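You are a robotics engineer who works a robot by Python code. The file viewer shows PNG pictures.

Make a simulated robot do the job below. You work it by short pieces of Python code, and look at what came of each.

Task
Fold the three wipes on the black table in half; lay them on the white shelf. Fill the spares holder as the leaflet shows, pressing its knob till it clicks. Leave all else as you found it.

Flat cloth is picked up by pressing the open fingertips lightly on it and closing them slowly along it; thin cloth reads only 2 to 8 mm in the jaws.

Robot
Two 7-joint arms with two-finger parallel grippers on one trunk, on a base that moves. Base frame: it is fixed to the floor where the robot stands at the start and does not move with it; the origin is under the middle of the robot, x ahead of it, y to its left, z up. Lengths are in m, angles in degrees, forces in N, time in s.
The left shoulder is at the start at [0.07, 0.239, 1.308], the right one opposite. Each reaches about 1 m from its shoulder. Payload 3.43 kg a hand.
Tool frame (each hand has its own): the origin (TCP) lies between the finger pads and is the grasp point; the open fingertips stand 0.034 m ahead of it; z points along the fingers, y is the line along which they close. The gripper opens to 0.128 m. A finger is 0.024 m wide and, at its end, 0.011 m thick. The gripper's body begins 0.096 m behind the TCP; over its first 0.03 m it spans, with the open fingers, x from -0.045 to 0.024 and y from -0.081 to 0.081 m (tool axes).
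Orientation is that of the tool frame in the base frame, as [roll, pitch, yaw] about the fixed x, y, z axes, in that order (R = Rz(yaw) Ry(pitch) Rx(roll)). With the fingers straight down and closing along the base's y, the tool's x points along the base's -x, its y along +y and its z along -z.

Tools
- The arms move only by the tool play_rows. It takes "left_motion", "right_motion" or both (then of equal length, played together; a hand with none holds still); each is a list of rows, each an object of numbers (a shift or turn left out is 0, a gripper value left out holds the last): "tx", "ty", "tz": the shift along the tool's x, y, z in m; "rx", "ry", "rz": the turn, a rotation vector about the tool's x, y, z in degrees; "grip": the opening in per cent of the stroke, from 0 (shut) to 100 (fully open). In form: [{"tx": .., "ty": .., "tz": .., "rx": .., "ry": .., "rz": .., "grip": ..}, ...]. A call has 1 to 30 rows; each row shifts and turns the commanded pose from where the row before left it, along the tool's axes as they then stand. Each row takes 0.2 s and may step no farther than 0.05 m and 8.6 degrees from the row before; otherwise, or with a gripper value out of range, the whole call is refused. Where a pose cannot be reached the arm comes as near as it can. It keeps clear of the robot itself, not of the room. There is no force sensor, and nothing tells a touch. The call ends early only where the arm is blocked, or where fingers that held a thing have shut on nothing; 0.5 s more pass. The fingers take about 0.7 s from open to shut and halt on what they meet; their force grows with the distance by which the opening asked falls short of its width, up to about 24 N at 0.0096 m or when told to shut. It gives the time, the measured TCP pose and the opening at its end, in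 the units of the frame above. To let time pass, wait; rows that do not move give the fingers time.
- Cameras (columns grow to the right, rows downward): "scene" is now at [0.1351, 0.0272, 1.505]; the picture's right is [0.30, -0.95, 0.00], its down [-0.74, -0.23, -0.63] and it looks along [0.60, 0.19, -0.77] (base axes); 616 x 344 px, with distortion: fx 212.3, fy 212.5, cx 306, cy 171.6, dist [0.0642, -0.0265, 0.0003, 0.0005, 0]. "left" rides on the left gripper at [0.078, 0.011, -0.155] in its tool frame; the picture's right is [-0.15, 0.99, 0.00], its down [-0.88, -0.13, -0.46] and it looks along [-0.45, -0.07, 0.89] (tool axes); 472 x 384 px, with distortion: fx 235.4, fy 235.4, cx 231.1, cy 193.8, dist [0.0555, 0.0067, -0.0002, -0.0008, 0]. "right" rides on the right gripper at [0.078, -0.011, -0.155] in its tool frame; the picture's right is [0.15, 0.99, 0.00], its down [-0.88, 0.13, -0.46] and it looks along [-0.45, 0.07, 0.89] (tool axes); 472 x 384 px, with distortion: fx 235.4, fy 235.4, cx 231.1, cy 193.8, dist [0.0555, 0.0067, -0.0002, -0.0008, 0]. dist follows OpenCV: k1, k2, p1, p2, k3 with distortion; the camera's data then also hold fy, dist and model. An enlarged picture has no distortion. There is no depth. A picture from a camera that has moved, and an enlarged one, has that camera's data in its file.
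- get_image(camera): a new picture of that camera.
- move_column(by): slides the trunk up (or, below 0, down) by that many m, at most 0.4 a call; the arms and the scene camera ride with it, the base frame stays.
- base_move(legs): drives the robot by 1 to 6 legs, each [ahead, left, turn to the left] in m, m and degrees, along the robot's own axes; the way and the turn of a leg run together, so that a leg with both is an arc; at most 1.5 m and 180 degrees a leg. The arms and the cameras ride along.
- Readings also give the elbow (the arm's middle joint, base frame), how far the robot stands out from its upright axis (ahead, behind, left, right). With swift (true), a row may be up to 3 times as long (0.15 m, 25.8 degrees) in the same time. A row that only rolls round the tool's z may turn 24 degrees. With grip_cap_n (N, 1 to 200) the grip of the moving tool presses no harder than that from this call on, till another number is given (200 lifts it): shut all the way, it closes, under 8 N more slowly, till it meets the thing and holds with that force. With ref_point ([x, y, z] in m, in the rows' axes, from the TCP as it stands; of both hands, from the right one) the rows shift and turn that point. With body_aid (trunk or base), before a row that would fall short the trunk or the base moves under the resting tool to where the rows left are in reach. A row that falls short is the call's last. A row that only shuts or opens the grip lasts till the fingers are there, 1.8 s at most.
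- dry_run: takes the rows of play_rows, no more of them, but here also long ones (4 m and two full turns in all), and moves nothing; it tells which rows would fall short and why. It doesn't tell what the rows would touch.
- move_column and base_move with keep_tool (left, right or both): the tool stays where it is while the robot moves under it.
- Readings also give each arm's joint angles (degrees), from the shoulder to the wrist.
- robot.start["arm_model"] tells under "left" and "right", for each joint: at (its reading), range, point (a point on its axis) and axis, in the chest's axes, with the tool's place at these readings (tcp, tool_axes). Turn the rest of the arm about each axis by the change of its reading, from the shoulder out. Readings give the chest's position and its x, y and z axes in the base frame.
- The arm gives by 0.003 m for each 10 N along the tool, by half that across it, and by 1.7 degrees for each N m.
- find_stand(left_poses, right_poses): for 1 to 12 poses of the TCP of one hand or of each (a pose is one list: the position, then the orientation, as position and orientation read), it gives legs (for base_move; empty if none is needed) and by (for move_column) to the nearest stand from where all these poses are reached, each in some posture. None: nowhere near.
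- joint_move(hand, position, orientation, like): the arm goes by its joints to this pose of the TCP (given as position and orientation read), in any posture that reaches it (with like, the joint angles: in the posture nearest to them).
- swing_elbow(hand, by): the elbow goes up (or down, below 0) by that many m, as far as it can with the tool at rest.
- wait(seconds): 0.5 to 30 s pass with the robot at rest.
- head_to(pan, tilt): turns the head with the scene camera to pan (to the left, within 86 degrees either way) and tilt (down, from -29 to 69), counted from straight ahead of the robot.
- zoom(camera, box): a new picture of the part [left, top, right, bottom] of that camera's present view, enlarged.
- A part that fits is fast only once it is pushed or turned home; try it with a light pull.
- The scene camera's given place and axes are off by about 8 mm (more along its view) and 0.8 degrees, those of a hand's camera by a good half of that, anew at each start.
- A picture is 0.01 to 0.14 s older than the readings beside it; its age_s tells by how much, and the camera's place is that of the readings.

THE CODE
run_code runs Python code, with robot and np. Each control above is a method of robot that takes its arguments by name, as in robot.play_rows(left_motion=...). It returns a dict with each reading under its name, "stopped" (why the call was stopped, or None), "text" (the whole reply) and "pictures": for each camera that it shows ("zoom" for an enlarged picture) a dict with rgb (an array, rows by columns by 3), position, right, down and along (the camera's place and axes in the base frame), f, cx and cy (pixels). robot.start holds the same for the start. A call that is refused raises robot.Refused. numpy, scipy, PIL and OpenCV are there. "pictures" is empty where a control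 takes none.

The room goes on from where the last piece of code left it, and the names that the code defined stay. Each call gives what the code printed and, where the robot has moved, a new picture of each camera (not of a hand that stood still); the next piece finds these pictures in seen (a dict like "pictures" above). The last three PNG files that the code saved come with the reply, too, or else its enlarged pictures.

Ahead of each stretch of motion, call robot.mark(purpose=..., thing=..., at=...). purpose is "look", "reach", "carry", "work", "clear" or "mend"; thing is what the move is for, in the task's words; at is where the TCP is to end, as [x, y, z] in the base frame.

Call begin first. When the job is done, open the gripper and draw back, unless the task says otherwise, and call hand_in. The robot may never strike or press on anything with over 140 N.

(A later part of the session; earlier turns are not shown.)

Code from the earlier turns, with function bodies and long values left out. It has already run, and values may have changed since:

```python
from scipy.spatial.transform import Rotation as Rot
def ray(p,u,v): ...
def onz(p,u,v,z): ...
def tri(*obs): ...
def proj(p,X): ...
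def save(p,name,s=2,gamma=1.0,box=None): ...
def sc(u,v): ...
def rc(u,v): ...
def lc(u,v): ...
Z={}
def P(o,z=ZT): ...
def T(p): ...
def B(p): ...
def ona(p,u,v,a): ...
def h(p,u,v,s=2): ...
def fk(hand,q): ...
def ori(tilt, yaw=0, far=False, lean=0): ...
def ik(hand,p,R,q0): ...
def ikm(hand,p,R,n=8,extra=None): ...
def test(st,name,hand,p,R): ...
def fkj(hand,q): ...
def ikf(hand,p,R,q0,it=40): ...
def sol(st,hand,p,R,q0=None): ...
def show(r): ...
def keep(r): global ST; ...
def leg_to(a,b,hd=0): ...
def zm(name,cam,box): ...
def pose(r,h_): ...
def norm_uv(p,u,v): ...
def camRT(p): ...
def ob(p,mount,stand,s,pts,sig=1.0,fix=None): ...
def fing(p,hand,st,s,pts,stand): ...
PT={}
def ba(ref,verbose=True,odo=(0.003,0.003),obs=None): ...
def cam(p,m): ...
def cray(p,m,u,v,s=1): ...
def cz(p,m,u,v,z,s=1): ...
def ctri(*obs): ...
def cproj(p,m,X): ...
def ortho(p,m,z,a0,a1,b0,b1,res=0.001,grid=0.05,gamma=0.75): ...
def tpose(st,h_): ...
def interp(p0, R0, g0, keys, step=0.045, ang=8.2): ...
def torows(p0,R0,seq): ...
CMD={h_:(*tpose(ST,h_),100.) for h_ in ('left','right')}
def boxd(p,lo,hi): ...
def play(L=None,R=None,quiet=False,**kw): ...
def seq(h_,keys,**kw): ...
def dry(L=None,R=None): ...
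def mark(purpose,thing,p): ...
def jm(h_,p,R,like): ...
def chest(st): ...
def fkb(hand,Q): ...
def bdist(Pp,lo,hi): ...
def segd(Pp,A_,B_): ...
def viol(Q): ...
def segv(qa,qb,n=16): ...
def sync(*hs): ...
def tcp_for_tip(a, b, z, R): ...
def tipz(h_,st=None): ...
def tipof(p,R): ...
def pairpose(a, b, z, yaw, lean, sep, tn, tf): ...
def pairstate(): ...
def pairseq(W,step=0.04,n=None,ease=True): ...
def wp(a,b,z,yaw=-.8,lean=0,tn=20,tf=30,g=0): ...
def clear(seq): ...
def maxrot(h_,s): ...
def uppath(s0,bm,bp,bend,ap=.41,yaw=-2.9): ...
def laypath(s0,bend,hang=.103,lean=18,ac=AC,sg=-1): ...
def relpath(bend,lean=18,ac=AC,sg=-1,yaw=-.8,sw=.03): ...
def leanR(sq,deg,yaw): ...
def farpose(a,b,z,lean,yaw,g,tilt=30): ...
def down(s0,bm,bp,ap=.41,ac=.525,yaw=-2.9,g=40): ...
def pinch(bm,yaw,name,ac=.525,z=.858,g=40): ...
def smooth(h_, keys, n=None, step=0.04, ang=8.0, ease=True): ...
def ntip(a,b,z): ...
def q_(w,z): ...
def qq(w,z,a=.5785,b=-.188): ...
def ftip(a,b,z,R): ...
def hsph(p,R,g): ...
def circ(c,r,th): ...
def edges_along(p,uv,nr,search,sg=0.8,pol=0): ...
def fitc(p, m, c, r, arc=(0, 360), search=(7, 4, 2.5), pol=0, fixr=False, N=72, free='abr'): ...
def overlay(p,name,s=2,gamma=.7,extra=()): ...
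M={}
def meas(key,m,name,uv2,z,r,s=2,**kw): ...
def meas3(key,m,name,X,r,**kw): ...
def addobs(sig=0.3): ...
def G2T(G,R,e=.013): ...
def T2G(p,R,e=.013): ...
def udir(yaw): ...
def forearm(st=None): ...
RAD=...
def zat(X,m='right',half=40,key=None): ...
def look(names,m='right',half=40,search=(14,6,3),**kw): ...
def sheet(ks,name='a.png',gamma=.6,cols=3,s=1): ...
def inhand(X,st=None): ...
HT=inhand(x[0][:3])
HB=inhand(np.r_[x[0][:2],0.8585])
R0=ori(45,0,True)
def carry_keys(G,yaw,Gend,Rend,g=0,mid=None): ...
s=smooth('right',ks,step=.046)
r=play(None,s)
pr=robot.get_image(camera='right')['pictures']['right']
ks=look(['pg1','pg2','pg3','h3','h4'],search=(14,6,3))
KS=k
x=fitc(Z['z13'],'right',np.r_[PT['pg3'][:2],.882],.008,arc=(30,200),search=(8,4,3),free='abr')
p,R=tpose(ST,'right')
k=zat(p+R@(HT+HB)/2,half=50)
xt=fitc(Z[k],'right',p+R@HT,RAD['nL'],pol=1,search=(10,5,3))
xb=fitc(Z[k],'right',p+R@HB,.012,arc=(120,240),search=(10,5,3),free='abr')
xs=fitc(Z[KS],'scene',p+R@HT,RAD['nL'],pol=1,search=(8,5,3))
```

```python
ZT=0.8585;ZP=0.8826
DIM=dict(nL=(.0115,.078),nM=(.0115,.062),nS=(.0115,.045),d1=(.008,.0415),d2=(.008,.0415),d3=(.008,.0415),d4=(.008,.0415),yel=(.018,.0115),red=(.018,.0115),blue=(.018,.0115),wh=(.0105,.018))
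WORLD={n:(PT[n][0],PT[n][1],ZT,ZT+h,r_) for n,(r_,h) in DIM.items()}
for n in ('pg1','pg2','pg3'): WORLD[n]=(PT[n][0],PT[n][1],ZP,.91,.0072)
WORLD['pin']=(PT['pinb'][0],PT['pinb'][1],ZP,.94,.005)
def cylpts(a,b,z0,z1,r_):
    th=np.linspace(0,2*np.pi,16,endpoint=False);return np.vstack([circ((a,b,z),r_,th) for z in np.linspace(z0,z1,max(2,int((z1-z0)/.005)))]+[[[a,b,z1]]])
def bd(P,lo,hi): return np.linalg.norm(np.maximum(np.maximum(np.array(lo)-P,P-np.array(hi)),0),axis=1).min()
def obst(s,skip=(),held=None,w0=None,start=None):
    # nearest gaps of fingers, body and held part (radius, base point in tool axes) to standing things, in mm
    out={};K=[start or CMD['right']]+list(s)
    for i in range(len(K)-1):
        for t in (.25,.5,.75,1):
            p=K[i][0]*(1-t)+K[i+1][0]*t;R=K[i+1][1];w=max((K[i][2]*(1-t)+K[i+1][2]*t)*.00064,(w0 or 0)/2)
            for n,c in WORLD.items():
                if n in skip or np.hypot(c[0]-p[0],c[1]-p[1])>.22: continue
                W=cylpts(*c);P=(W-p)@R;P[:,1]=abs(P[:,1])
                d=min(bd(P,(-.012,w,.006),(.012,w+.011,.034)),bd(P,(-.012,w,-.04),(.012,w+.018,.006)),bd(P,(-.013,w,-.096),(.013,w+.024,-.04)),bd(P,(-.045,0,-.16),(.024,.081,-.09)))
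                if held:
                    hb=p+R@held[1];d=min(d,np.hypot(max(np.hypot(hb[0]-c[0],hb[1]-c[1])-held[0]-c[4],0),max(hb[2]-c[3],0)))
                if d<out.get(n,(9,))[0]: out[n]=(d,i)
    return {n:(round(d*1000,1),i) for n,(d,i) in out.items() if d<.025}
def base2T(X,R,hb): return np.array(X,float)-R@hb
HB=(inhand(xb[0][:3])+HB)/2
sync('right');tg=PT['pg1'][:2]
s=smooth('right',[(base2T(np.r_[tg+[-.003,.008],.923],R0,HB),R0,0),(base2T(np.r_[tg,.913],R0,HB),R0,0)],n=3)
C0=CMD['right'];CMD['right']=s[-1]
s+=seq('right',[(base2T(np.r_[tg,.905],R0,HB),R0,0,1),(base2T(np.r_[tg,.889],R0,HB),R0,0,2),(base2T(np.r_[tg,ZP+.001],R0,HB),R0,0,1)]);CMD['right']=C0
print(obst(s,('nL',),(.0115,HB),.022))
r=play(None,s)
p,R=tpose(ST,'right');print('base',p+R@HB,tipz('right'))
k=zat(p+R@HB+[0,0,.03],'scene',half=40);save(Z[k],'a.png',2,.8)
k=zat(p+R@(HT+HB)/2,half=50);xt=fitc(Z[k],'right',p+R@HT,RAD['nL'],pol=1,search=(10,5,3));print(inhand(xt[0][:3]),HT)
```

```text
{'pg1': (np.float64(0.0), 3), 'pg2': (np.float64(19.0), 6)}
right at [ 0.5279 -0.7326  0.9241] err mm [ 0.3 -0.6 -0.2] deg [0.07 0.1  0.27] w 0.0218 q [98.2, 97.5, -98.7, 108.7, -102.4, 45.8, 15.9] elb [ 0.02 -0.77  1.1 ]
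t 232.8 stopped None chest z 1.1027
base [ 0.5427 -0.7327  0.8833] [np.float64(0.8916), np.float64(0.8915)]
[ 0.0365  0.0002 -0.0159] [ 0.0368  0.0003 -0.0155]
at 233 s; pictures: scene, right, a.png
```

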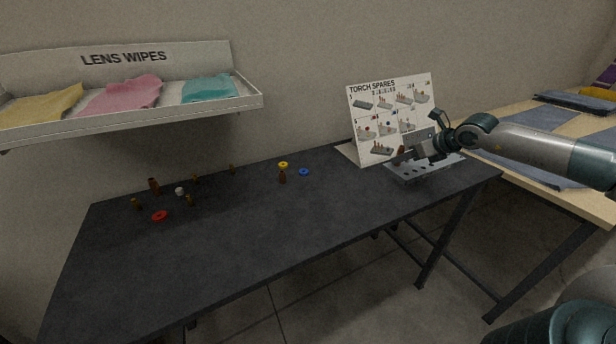

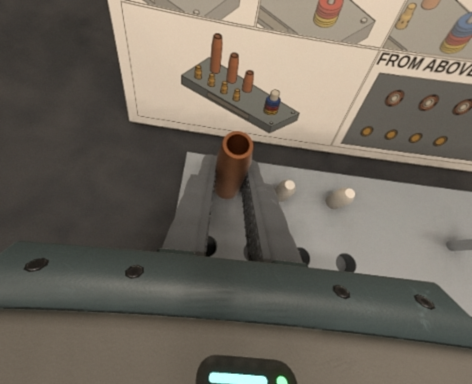

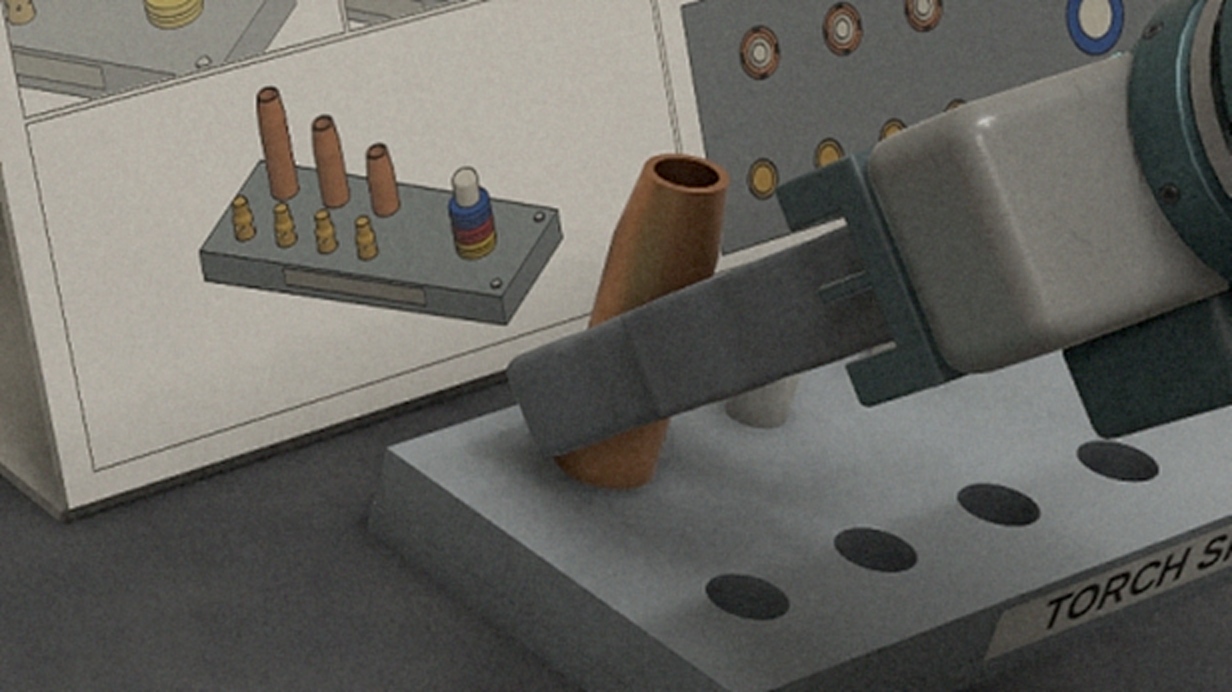

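```python
ks=look(['pg2','pg3','h4'],search=(10,5,3))
k=zat((0.51,-0.80,0.89),'scene',half=52)
for n in ['h1','h2','h3','h4']: meas3(k,'scene',n,PT[n],.0087,pol=1,search=(6,3,2))
WORLD['nL']=(*PT['pg1'][:2],ZP,ZP+.078,.0125);del WORLD['pg1']
def release(g,back=(-.036,0,.02),n=2):
    p,R,_=CMD['right'];return [(p+[0,0,-.0002],R,g)]
def leave_keys(g,back=(-.038,0,.022)):
    p,R,_=CMD['right'];return [(p+back,R,g)]
def chain(*fs):
    C0=CMD['right'];s=[]
    for f in fs:
        s+=f();CMD['right']=s[-1]
    CMD['right']=C0;return s
def way(pts,g): return [(G2T(P,ori(45,y,True)),ori(45,y,True),g) for P,y in pts]
G=np.r_[PT['nM'][:2],0.885];Rg=ori(45,15,True)
p0=CMD['right'][0]
s=chain(lambda:[(p0,R0,26)],lambda:smooth('right',[(p0+[-.038,0,.022],R0,26)]+way([((0.495,-0.66,0.945),1),((0.55,-0.33,0.935),7)],30)+way([((0.63,-0.035,0.912),14),(G-udir(15)*.10+[0,0,.018],15),(G-udir(15)*.042+[0,0,.008],15)],30),step=.046))
print(len(s),clear(s),obst(s,w0=.0228));dry(None,s)
```

```text
z22 pg2 [ 0.5416 -0.7821  0.9099] dia 8.0 res 0.09
z23 pg3 [ 0.541  -0.832   0.9099] dia 8.0 res 0.06
z24 h4 [ 0.4869 -0.8413  0.8826] dia 17.7 res 0.08
z25 h1 [ 0.4882 -0.7217  0.8827] dia 17.5 res 0.05
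z25 h2 [ 0.4877 -0.7617  0.8826] dia 17.4 res 0.08
z25 h3 [ 0.4873 -0.8017  0.8826] dia 17.4 res 0.04
z25 h4 [ 0.4867 -0.8417  0.8826] dia 17.4 res 0.05
22 (0.026, 'cam', 16) {'nL': (np.float64(0.0), 0), 'pg2': (np.float64(14.9), 0), 'd3': (np.float64(12.3), 19), 'red': (np.float64(15.0), 20), 'wh': (np.float64(11.0), 21), 'd1': (np.float64(17.6), 21), 'nM': (np.float64(19.5), 21)}
dry: every row is in reach
at 233 s; pictures: scene, 380_zoom.png, 382_zoom.png, 384_zoom.png
```

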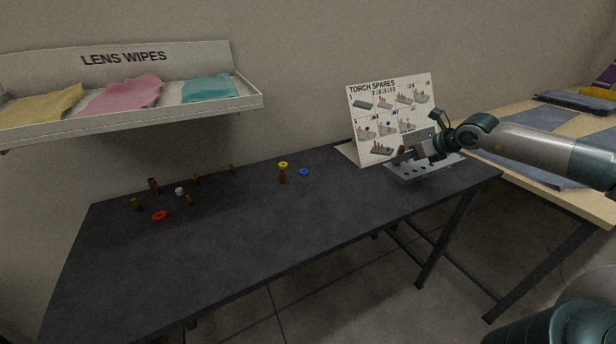

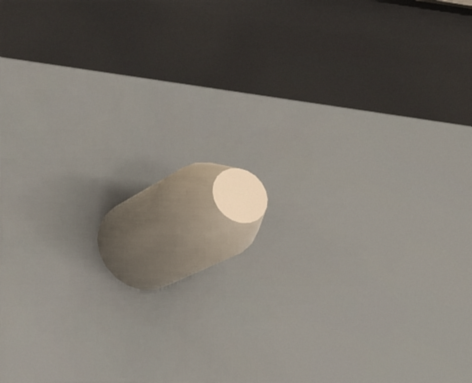

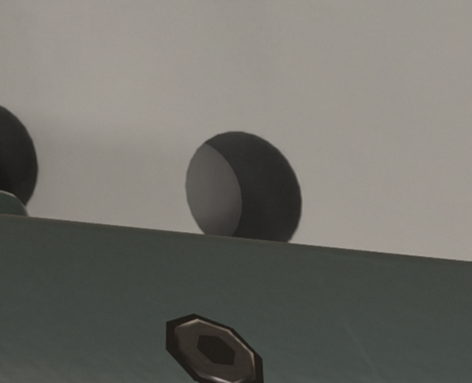

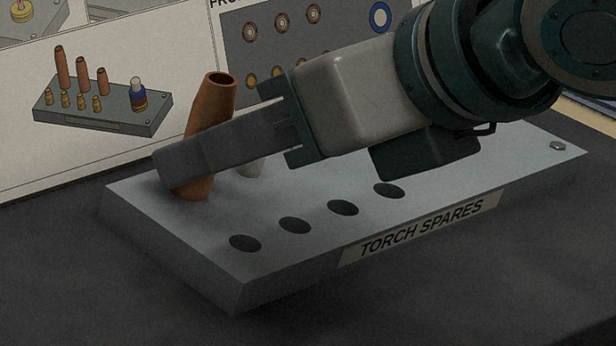

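```python
def out_and(keys,g,back=(-.040,0,.020),step=.046,first=2):
    p0,R,_=CMD['right'];back=np.array(back)
    def rest():
        s=smooth('right',keys,step=step,ease=False);n=len(s)
        return smooth('right',keys,n=n+1,ease=True)
    return chain(lambda:[(p0,R,g)],lambda:[(p0+back*.4,R,g),(p0+back,R,g)] if first==2 else [(p0+back,R,g)],rest)
keys=way([((0.497,-0.67,0.942),1),((0.55,-0.33,0.935),7),((0.63,-0.03,0.912),14),(G-udir(15)*.10+[0,0,.018],15),(G-udir(15)*.042+[0,0,.008],15)],30)
s=out_and(keys,26)
print(len(s),clear(s),obst(s[1:],start=s[0]),obst(s[3:],start=s[2]).get('nL'))
mark('clear','long nozzle',s[2][0]);r=play(None,s[:3]) if False else None
mark('reach','medium nozzle',G2T(G,Rg))
r=play(None,s);print('forearm',forearm())
ks=look(['nM','d1','d2','red']);k=zat(PT['wh']-[0,0,.008]);ks.append(k);KW2=k
k=zat((0.51,-0.80,0.90),'scene',half=52);save(Z[k],'b.png',2,.8)
sheet(ks)
```

```text
23 (0.026, 'cam', 17) {'nL': (np.float64(3.9), 0), 'pg2': (np.float64(15.3), 0), 'd3': (np.float64(13.9), 19), 'red': (np.float64(15.0), 20), 'wh': (np.float64(11.0), 21), 'd1': (np.float64(17.6), 21), 'nM': (np.float64(19.5), 21)} (np.float64(11.9), 0)
right at [0.7423 0.0277 0.9087] err mm [-2.7  0.4  0.9] deg [ 0.  -0.   0.3] w 0.0382 q [91.8, 4.4, -97.5, 81.8, -130.8, 65.5, 74.8] elb [ 0.47 -0.34  1.12]
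t 238.9 stopped None chest z 1.1082
forearm 0.015
z26 nM [0.7996 0.0421 0.9209] dia 13.7 res 0.07
z27 d1 [0.7477 0.0887 0.9001] dia 11.9 res 0.4
z28 d2 [ 0.8011 -0.0708  0.9001] dia 12.3 res 0.2
z29 red [0.6803 0.0324 0.8705] dia 35.8 res 0.53
at 239 s; pictures: scene, right, b.png, a.png
```

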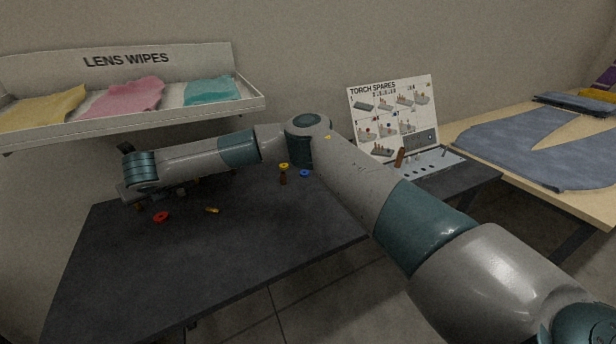

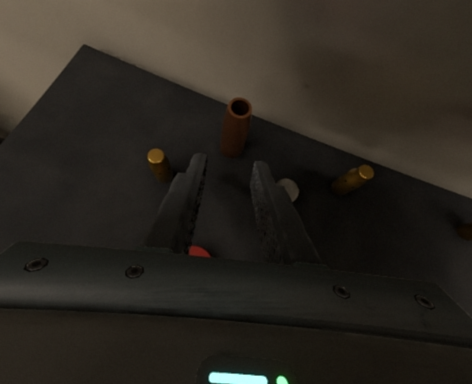

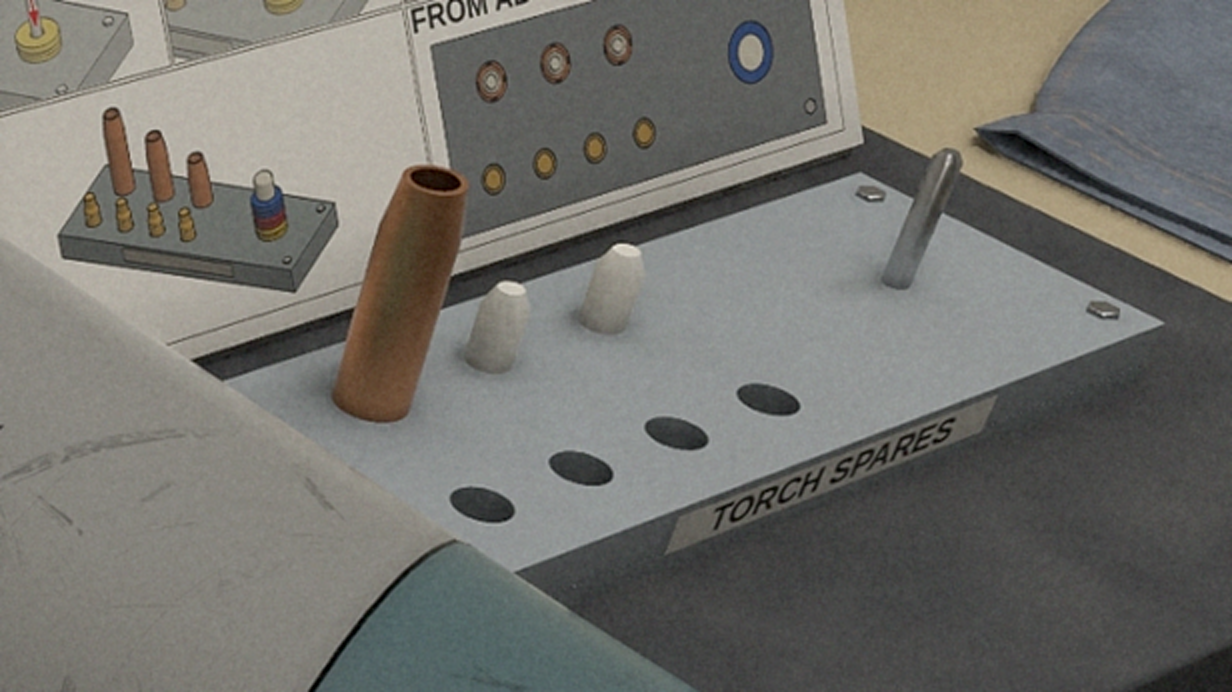

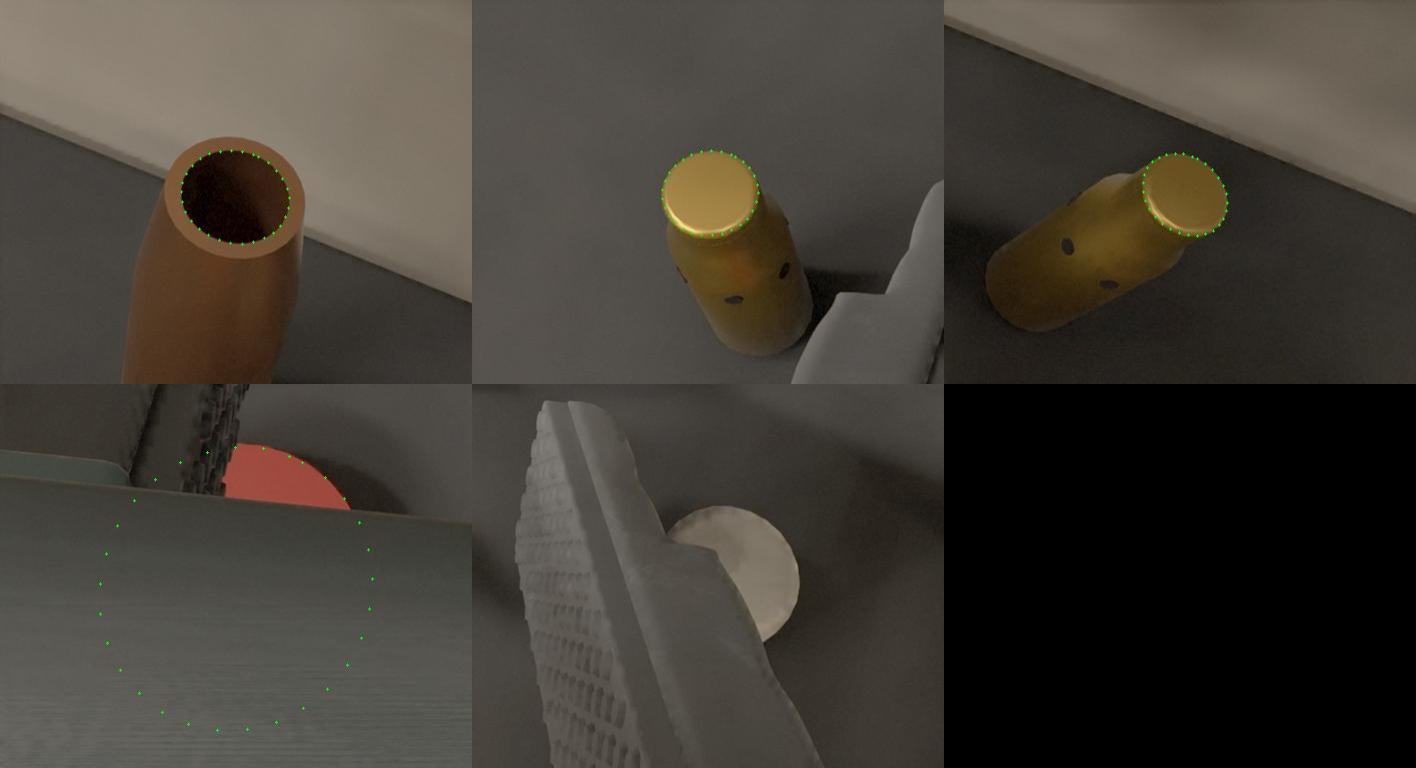

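```python
del M[('z29','red')]
p=zm('fall1','scene',(140,165,260,232));save(p,'a.png',2,.6)
p=zm('fall2','scene',(190,198,234,223));save(p,'b.png',2,.6)
pl=robot.get_image(camera='left')['pictures']['left'];save(pl,'c.png',2,.6)
print([T2G(p_,R_).round(3) for p_,R_,g in s[14:]])
```

```text
[array([ 0.571, -0.214,  0.929]), array([ 0.58 , -0.17 ,  0.926]), array([ 0.591, -0.125,  0.922]), array([ 0.604, -0.082,  0.918]), array([ 0.623, -0.04 ,  0.913]), array([ 0.654, -0.008,  0.909]), array([0.695, 0.013, 0.904]), array([0.737, 0.027, 0.897]), array([0.759, 0.031, 0.893])]
at 239 s; pictures: a.png, b.png, c.png
```

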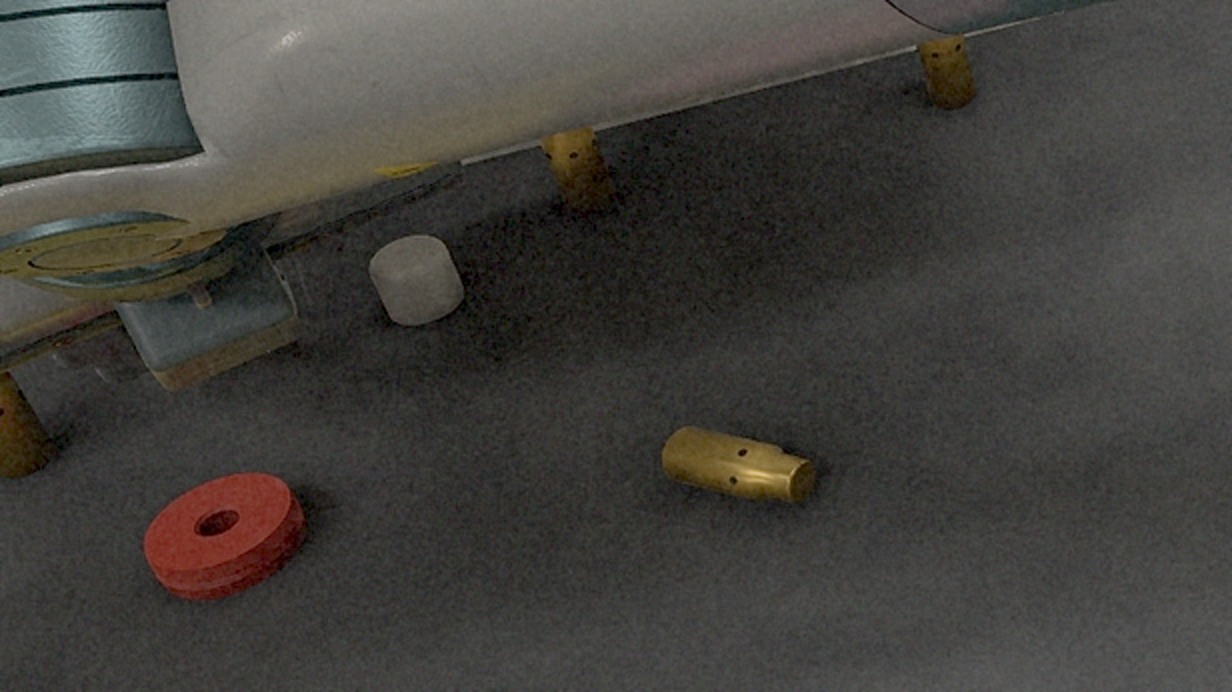

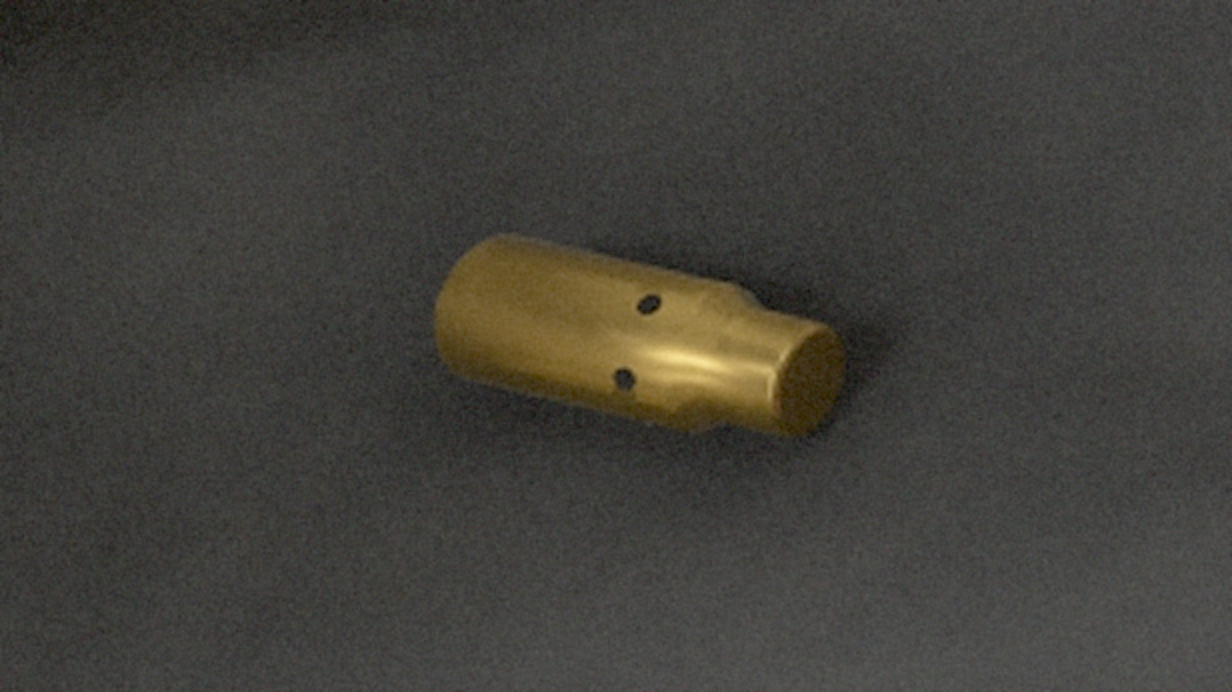

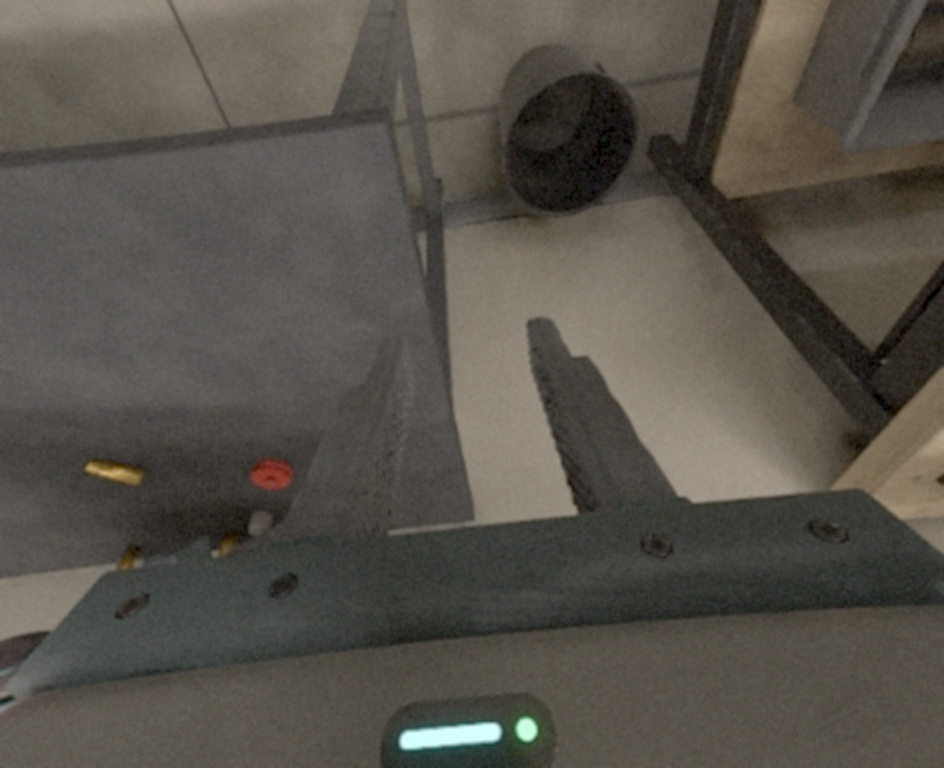

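```python
addobs();ba(4,verbose=['nM','d1','d2','red','h1','h2','h3','h4','pg2','pg3'])
Pf=Z['fall2'];A=cz(Pf,'scene',478,303,ZT+.008,2);Bk=cz(Pf,'scene',810,380,ZT+.008,2);print('lying base',A,'neck',Bk,np.linalg.norm(A-Bk),np.degrees(np.arctan2(*(Bk-A)[1::-1])))
del WORLD['d3']
for i,t in enumerate((0,.5,1)): X=A+(Bk-A)*t;WORLD['d3_%d'%i]=(X[0],X[1],ZT,ZT+.016,.011)
def lagged(s,tau=.3,start=None):
    K=[start or CMD['right']]+list(s)+[s[-1]]*3;p=K[0][0].copy();rv=np.zeros(3);Rz=K[0][1];out=[]
    for i in range(len(K)-1):
        r0,r1=[Rot.from_matrix(K[j][1]@Rz.T).as_rotvec() for j in (i,i+1)]
        for t in np.linspace(.1,1,10):
            p+=(K[i][0]*(1-t)+K[i+1][0]*t-p)*(.02/tau);rv+=(r0*(1-t)+r1*t-rv)*(.02/tau)
        out.append((p.copy(),Rot.from_rotvec(rv).as_matrix()@Rz,K[i+1][2]))
    return out
def check(s,skip=(),held=None,w0=None,start=None):
    L=lagged(s,start=start);a=obst(s,skip,held,w0,start);b=obst(L,skip,held,w0,start)
    print(len(s),'rows; shelf',clear(s),clear(L));print('  gaps',{n:(float(a.get(n,(99,))[0]),float(b.get(n,(99,))[0]),b.get(n,(0,-1))[1]) for n in {**a,**b}})
G=np.r_[PT['nM'][:2],0.885];sync('right')
s=smooth('right',[(G2T(G,Rg),Rg,28)],n=3)+[(G2T(G,Rg),Rg,0)]
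check(s,('nM',),w0=.0228)
r=play(None,s);print('forearm',forearm(),tipz('right'))
def held_nozzle(n,X=None):
    p,R=tpose(ST,'right');X=PT[n] if X is None else X;k=zat(X-[0,0,.025],half=50);xt=fitc(Z[k],'right',X,RAD[n],pol=1,search=(14,6,3));overlay(Z[k],'a.png',1,.6)
    print(xt[0],xt[1]);return inhand(xt[0][:3]),inhand(np.r_[xt[0][:2],ZT])
HT,HB=held_nozzle('nM');print(HT,HB)
```

```text
rms 0.56 bad []
scene [ 0.0056 -0.0013  0.0005 -0.0109 -0.0039  0.0109] [0.0006 0.0006 0.0004 0.0007 0.0007 0.0003]
left [-0.0045 -0.0042 -0.0025 -0.0063  0.0056 -0.0014] [0.0004 0.0004 0.0005 0.0013 0.0013 0.0012]
right [ 0.0005  0.0008  0.0042 -0.0122  0.0038  0.0117] [0.0003 0.0002 0.0005 0.0007 0.0006 0.0004]
{0: array([-0.0012, -0.0003,  0.0004]), 1: array([-0.0009,  0.0008,  0.0004]), 2: array([-0.0008,  0.0004,  0.0003]), 3: array([-0.0001, -0.0003,  0.0013])}
{'cloth': (np.float64(0.8596), np.float64(0.0006)), 'dif': (np.float64(0.9), np.float64(0.0005)), 'hold': (np.float64(0.8829), np.float64(0.0006)), 'peg': (np.float64(0.9101), np.float64(0.0007)), 'rim': (np.float64(1.1964), np.float64(0.0009)), 'rol': (np.float64(0.87), np.float64(0.0006)), 'sfl': (np.float64(1.1804), np.float64(0.0018)), 'stop': (np.float64(1.2685), np.float64(0.0009))}
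d1 [0.7478 0.0888 0.8998] [0.0003 0.0002 0.0006]
d2 [ 0.8013 -0.071   0.8999] [0.0003 0.0002 0.0004]
h1 [ 0.4883 -0.7215  0.8829] [0.0005 0.0007 0.0007]
h2 [ 0.4881 -0.7614  0.8829] [0.0003 0.0003 0.0006]
h3 [ 0.4875 -0.8014  0.8829] [0.0003 0.0004 0.0006]
h4 [ 0.4869 -0.8413  0.8829] [0.0002 0.0004 0.0006]
nM [0.7996 0.0421 0.921 ] [0.0006 0.0002 0.0008]
pg2 [ 0.5416 -0.7821  0.9101] [0.0003 0.0003 0.0006]
pg3 [ 0.541  -0.832   0.9101] [0.0004 0.0005 0.0008]
red [0.6806 0.0327 0.8705] [0.0004 0.0003 0.0005]
lying base [ 0.6537 -0.0844  0.8665] neck [ 0.6252 -0.1149  0.8665] 0.04171209741101072 -133.05001836900487
4 rows; shelf (0.033, 'wrist', 0) (0.031, 'wrist', 0)
  gaps {'d1': (13.3, 13.8, 2), 'wh': (12.2, 12.2, 0)}
right at [0.7853 0.038  0.9002] err mm [-0.  -0.3  0.4] deg [ 0.04  0.11 -0.13] w 0.0221 q [90.3, 0.5, -97.0, 69.8, -128.8, 60.7, 68.1] elb [ 0.47 -0.31  1.11]
t 240.9 stopped None chest z 1.1082
forearm 0.019 [np.float64(0.8677), np.float64(0.8676)]
[0.7998 0.0417 0.921  0.0069] 0.06
[ 0.0253  0.0001 -0.0041] [-0.0188  0.0002  0.0402]
at 241 s; pictures: scene, right, a.png
```

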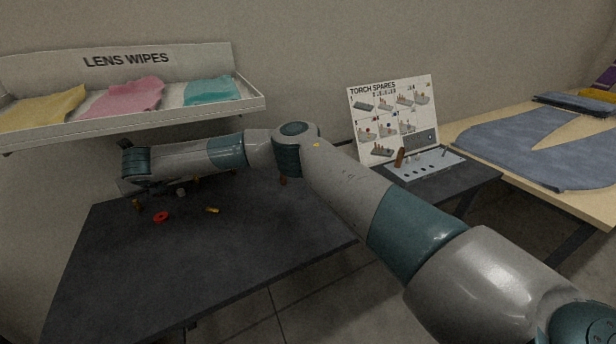

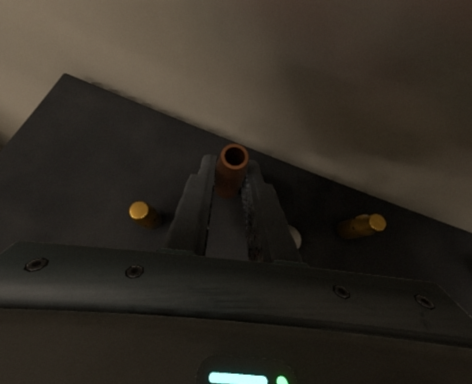

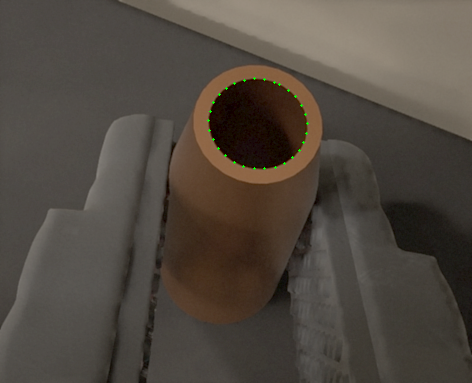

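```python
del WORLD['nM']
tg=PT['pg2'][:2];dG=T2G(base2T((0,0,0),R0,HB),R0);print(dG)
Ge=np.r_[tg,.919]+dG
s=chain(lambda:smooth('right',way([((0.788,0.039,0.896),15),((0.72,0.018,0.910),15),((0.63,-0.005,0.920),13),((0.565,-0.10,0.932),10),((0.51,-0.45,0.955),3),((0.478,-0.70,0.96),0),((0.485,Ge[1],0.957),0)],0),step=.047),
  lambda:smooth('right',[(G2T(Ge,R0),R0,0)],n=4))
check(s,held=(.0115,HB),w0=.022);dry(None,s)
```

```text
[-0.0003  0.0002  0.0268]
27 rows; shelf (0.017, 'wrist', 1) (0.019, 'wrist', 3)
  gaps {'d1': (21.6, 21.7, 1), 'red': (15.0, 12.9, 3), 'wh': (20.4, 19.5, 2), 'nL': (9.4, 9.6, 29), 'pg2': (9.0, 9.4, 29)}
dry: right hand would fall short: row 12, 13, 14, 15 (row 12: joint 4 at its end (1 is at the shoulder); short by 0.041 m and 1.0 degrees; another posture of the arm reaches the last pose; with body_aid the robot looks for a place from which the rows are in reach)
at 241 s; pictures: scene
```

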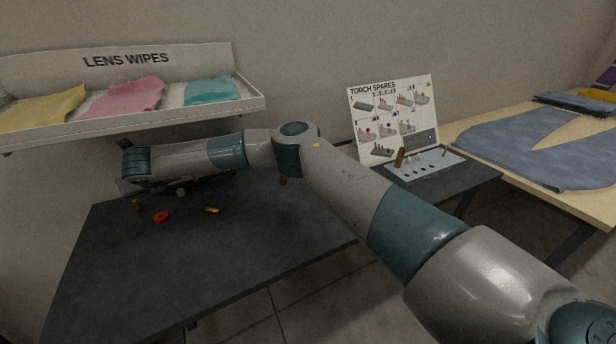

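```python
s=chain(lambda:smooth('right',way([((0.788,0.039,0.896),15),((0.72,0.018,0.910),15),((0.635,-0.005,0.920),13),((0.578,-0.10,0.930),10),((0.565,-0.36,0.945),4),((0.482,-0.68,0.96),0),((0.485,Ge[1],0.957),0)],0),step=.047),
  lambda:smooth('right',[(G2T(Ge,R0),R0,0)],n=4))
check(s,held=(.0115,HB),w0=.022)
def ok(s):
    t=robot.dry_run(right_motion=torows(CMD['right'][0],CMD['right'][1],s))['text'];print('dry:',t);return 'every row is in reach' in t
if ok(s):
    mark('carry','medium nozzle',base2T(np.r_[tg,ZP+.001],R0,HB))
    r=play(None,s);p,R=tpose(ST,'right');print('base',p+R@HB,tg)
    k=zat(p+R@HT-[0,0,.025],half=50);xt=fitc(Z[k],'right',p+R@HT,RAD['nM'],pol=1,search=(10,5,3));print(inhand(xt[0][:3]),HT)
    ks=look(['pg3'],search=(10,5,3))
    k=zat(p+R@HB,'scene',half=45);save(Z[k],'a.png',2,.8)
```

```text
26 rows; shelf (0.017, 'wrist', 1) (0.018, 'cam', 5)
  gaps {'d1': (21.6, 21.7, 0), 'red': (15.2, 13.3, 3), 'wh': (20.4, 19.4, 2), 'nL': (9.4, 9.6, 28), 'pg2': (9.0, 9.4, 28)}
dry: every row is in reach
right at [ 0.5249 -0.7813  0.9595] err mm [-1.6  0.6 -1.2] deg [-0.07  0.1   0.03] w 0.0221 q [104.2, 98.0, -98.4, 101.2, -94.1, 51.0, 4.5] elb [ 0.02 -0.77  1.09]
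t 247.4 stopped None chest z 1.1052
base [ 0.5399 -0.7815  0.9178] [ 0.5416 -0.7821]
[ 0.0254  0.0001 -0.004 ] [ 0.0253  0.0001 -0.0041]
z34 pg3 [ 0.5411 -0.8321  0.9101] dia 8.0 res 0.09
at 247 s; pictures: scene, right, a.png
```

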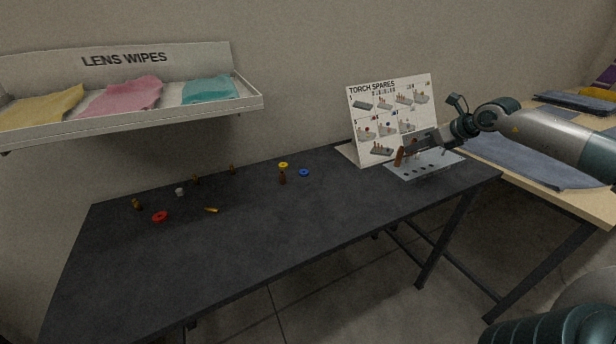

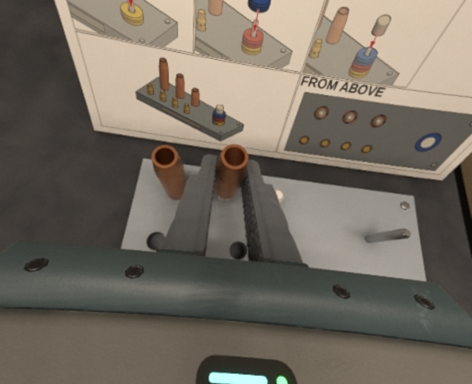

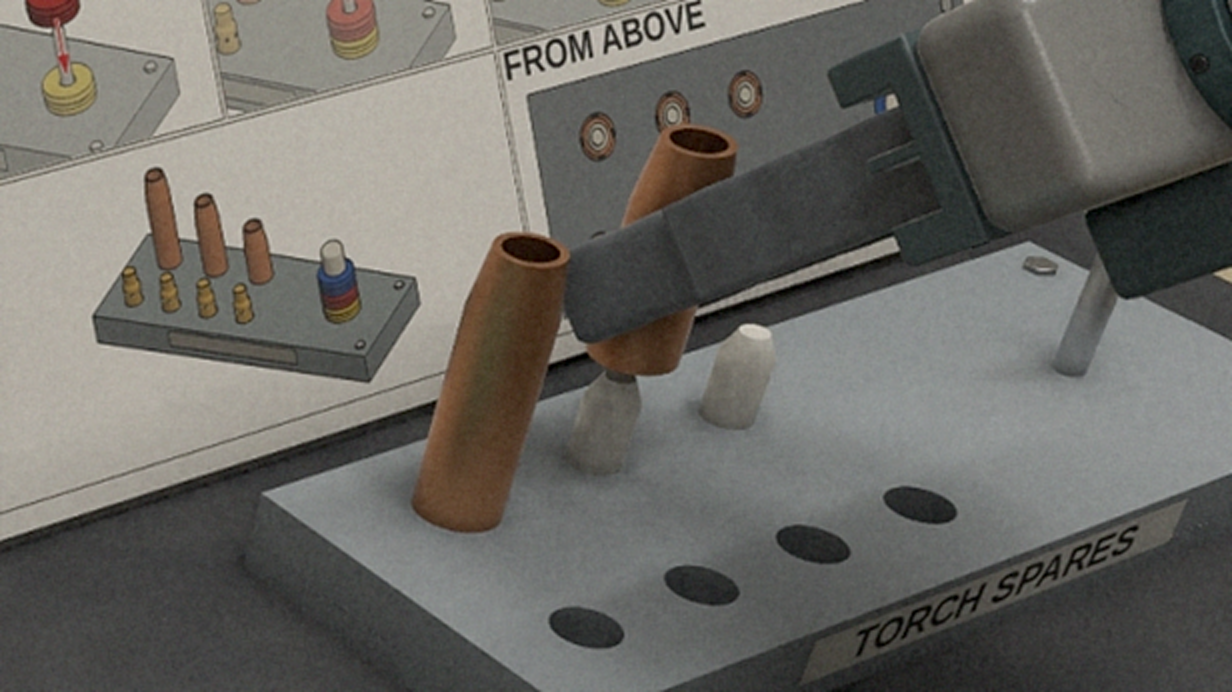

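```python
KP2=zat(PT['pinb']+[0,0,.028],half=40)
def lower(tg,hb,zs,R=None):
    R=R0 if R is None else R
    sync('right');return seq('right',[(base2T(np.r_[tg,z],R,hb),R,0,n) for z,n in zs])
def letgo(thing,g,back=(-.045,0,.022)):
    p0,R,_=CMD['right'];back=np.array(back);mark('clear',thing,p0+back)
    return play(None,[(p0,R,g),(p0+back*.35,R,g),(p0+back,R,g)])
s=lower(tg,HB,[(.913,1),(.904,1),(.889,2),(ZP+.001,1)])
r=play(None,s);p,R=tpose(ST,'right');print('base',p+R@HB,tg)
k=zat(p+R@HT-[0,0,.025],half=50);xt=fitc(Z[k],'right',p+R@HT,RAD['nM'],pol=1,search=(10,5,3));slip=np.linalg.norm(inhand(xt[0][:3])-HT);print('slip',slip)
assert slip<.0015 and abs((p+R@HB)[2]-ZP-.001)<.0015
r=letgo('medium nozzle',23)
WORLD['nM']=(*PT['pg2'][:2],ZP,ZP+.0625,.0125);del WORLD['pg2']
k=zat((0.52,-0.79,0.91),'scene',half=45);save(Z[k],'b.png',2,.8)
G=np.r_[PT['nS'][:2],0.885];Rg=R0
s=chain(lambda:smooth('right',way([((0.482,-0.70,0.94),0),((0.54,-0.47,0.925),0),((0.585,-0.35,0.908),0),((0.61,G[1],0.899),0)],31),step=.046),lambda:smooth('right',[(G2T(G,Rg),Rg,30)],n=4))
check(s);ok(s)
save(Z[KP2],'a.png',2,1)
```

```text
right at [ 0.5269 -0.782   0.9258] err mm [ 0.4 -0.1  0.5] deg [-0.07  0.1  -0.07] w 0.0221 q [101.2, 97.9, -101.1, 100.9, -95.0, 45.3, 4.7] elb [ 0.02 -0.77  1.09]
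t 248.8 stopped None chest z 1.1052
base [ 0.542  -0.7823  0.8841] [ 0.5416 -0.7821]
slip 0.00017437238198929485
right at [ 0.4822 -0.7815  0.948 ] err mm [0.7 0.4 0.7] deg [0.  0.1 0. ] w 0.0291 q [105.4, 103.9, -99.5, 106.1, -94.4, 51.4, 3.3] elb [-0.02 -0.76  1.08]
t 250.4 stopped None chest z 1.1048
16 rows; shelf (0.065, 'cam', 12) (0.069, 'cam', 13)
  gaps {'nL': (21.2, 20.3, 1), 'nM': (18.2, 18.5, 0), 'nS': (7.7, 6.1, 16)}
dry: every row is in reach
at 250 s; pictures: scene, right, b.png, a.png
```

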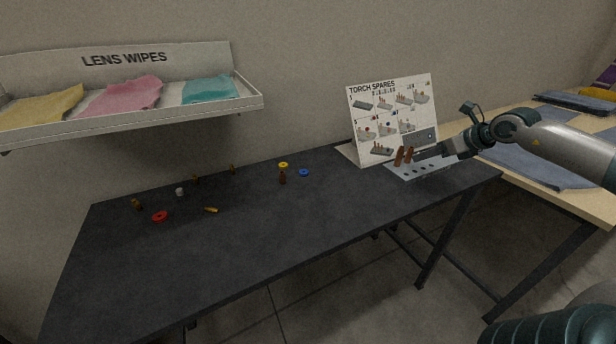

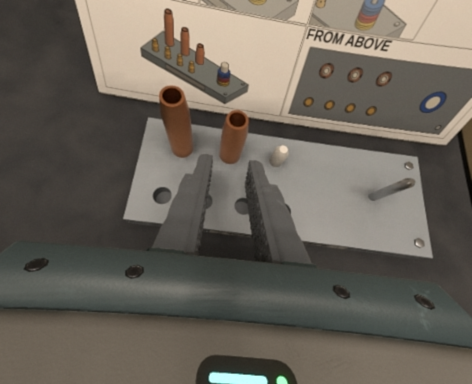

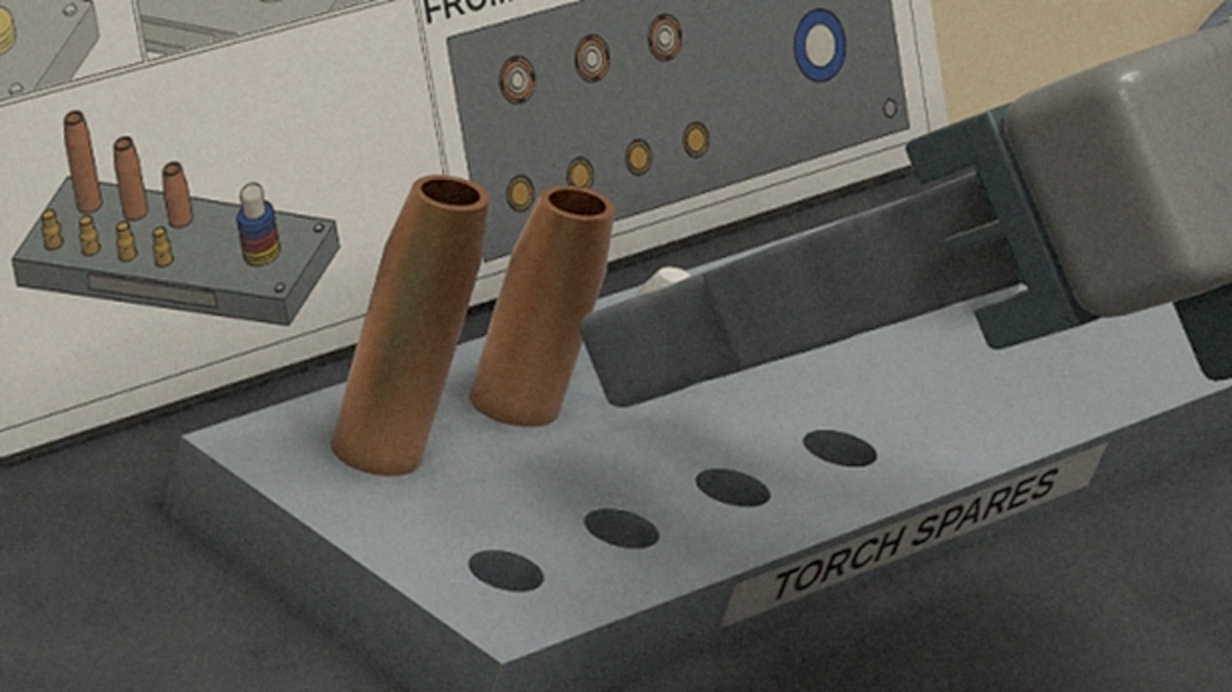

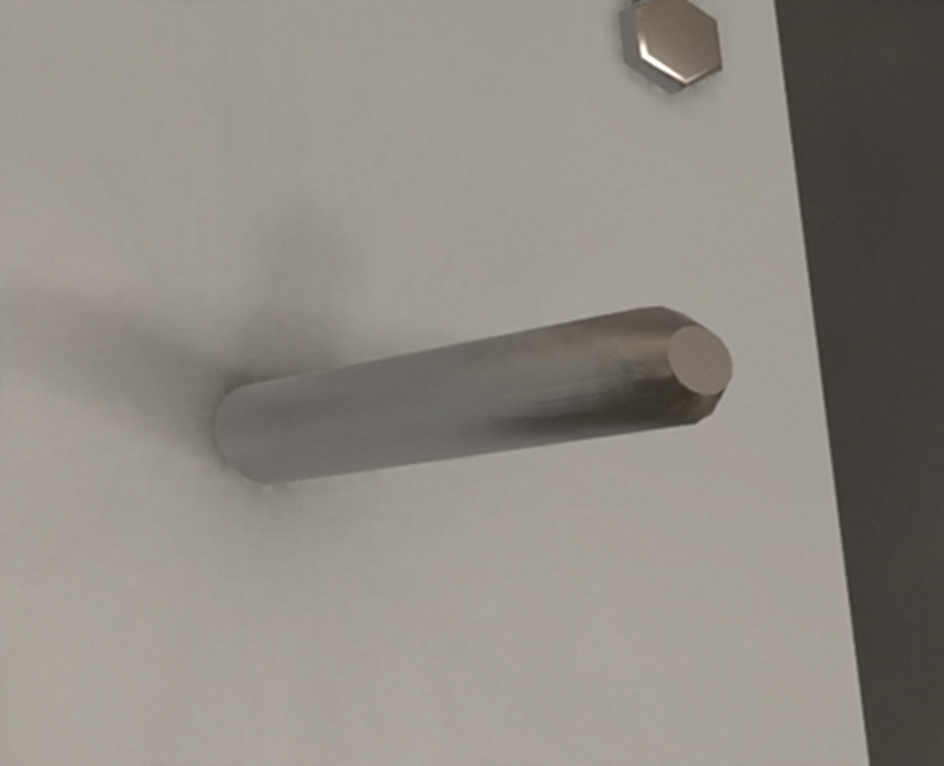

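```python
RAD['pint']=.0025;x=meas(KP2,'right','pint',(700,360),.934,.0025,search=(4,3,2));PT['pint']=x[:3]
ks=look(['h1','pg3'],search=(10,5,3));ks+=look(['pint'],search=(6,4,2))
xb=fitc(Z[KP2],'right',np.r_[PT['pinb'][:2],ZP],.0045,arc=(15,175),search=(8,4,3));print('pin base',xb)
xb=fitc(Z[ks[-1]],'right',np.r_[PT['pinb'][:2],ZP],.0045,arc=(25,185),search=(8,4,3));print('pin base',xb)
sheet(ks+[KP2],gamma=.9)
s=chain(lambda:smooth('right',way([((0.482,-0.70,0.94),0),((0.54,-0.47,0.925),0),((0.585,-0.35,0.908),0),((0.61,G[1],0.899),0)],42),step=.046),lambda:smooth('right',[(G2T(G,Rg),Rg,38)],n=4))
check(s)
mark('reach','short nozzle',G2T(G,Rg))
r=play(None,s+[(G2T(G,Rg),Rg,0)]);print(tipz('right'))
k=zat(PT['nS']-[0,0,.015],half=50);xt=fitc(Z[k],'right',PT['nS'],RAD['nS'],pol=1,search=(14,6,3));overlay(Z[k],'b.png',1,.6);print(xt)
HT,HB=inhand(xt[0][:3]),inhand(np.r_[xt[0][:2],ZT]);print(HT,HB)
```

```text
z36 pint [ 0.5132 -0.9348  0.934 ] dia 4.9 res 0.08
z39 h1 [ 0.4883 -0.7218  0.8829] dia 17.6 res 0.08
z40 pg3 [ 0.5406 -0.8322  0.9101] dia 8.0 res 0.04
z41 pint [ 0.5123 -0.9348  0.934 ] dia 4.9 res 0.08
pin base (array([ 0.5137, -0.937 ,  0.8826,  0.0044]), 0.08, array([130.8212, 216.9068]))
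pin base (array([ 0.5142, -0.9376,  0.8826,  0.0053]), 0.0, array([ 21.9671, 290.5574]))
16 rows; shelf (0.065, 'cam', 12) (0.069, 'cam', 13)
  gaps {'nL': (20.8, 19.8, 1), 'nM': (18.4, 19.0, 0), 'nS': (12.8, 11.1, 16)}
right at [ 0.6581 -0.3351  0.9024] err mm [1.  1.  2.6] deg [ 0.07  0.1  -0.13] w 0.0224 q [95.9, 48.8, -103.0, 120.1, -136.5, 70.1, 83.5] elb [ 0.35 -0.64  1.13]
t 255.3 stopped None chest z 1.1023
[np.float64(0.8699), np.float64(0.8698)]
(array([ 0.671 , -0.3352,  0.9035,  0.0069]), 0.05, array([241.604 , 164.7809]))
[0.0098 0.0001 0.0083] [-0.0219  0.0002  0.0402]
at 255 s; pictures: scene, right, a.png, b.png
```

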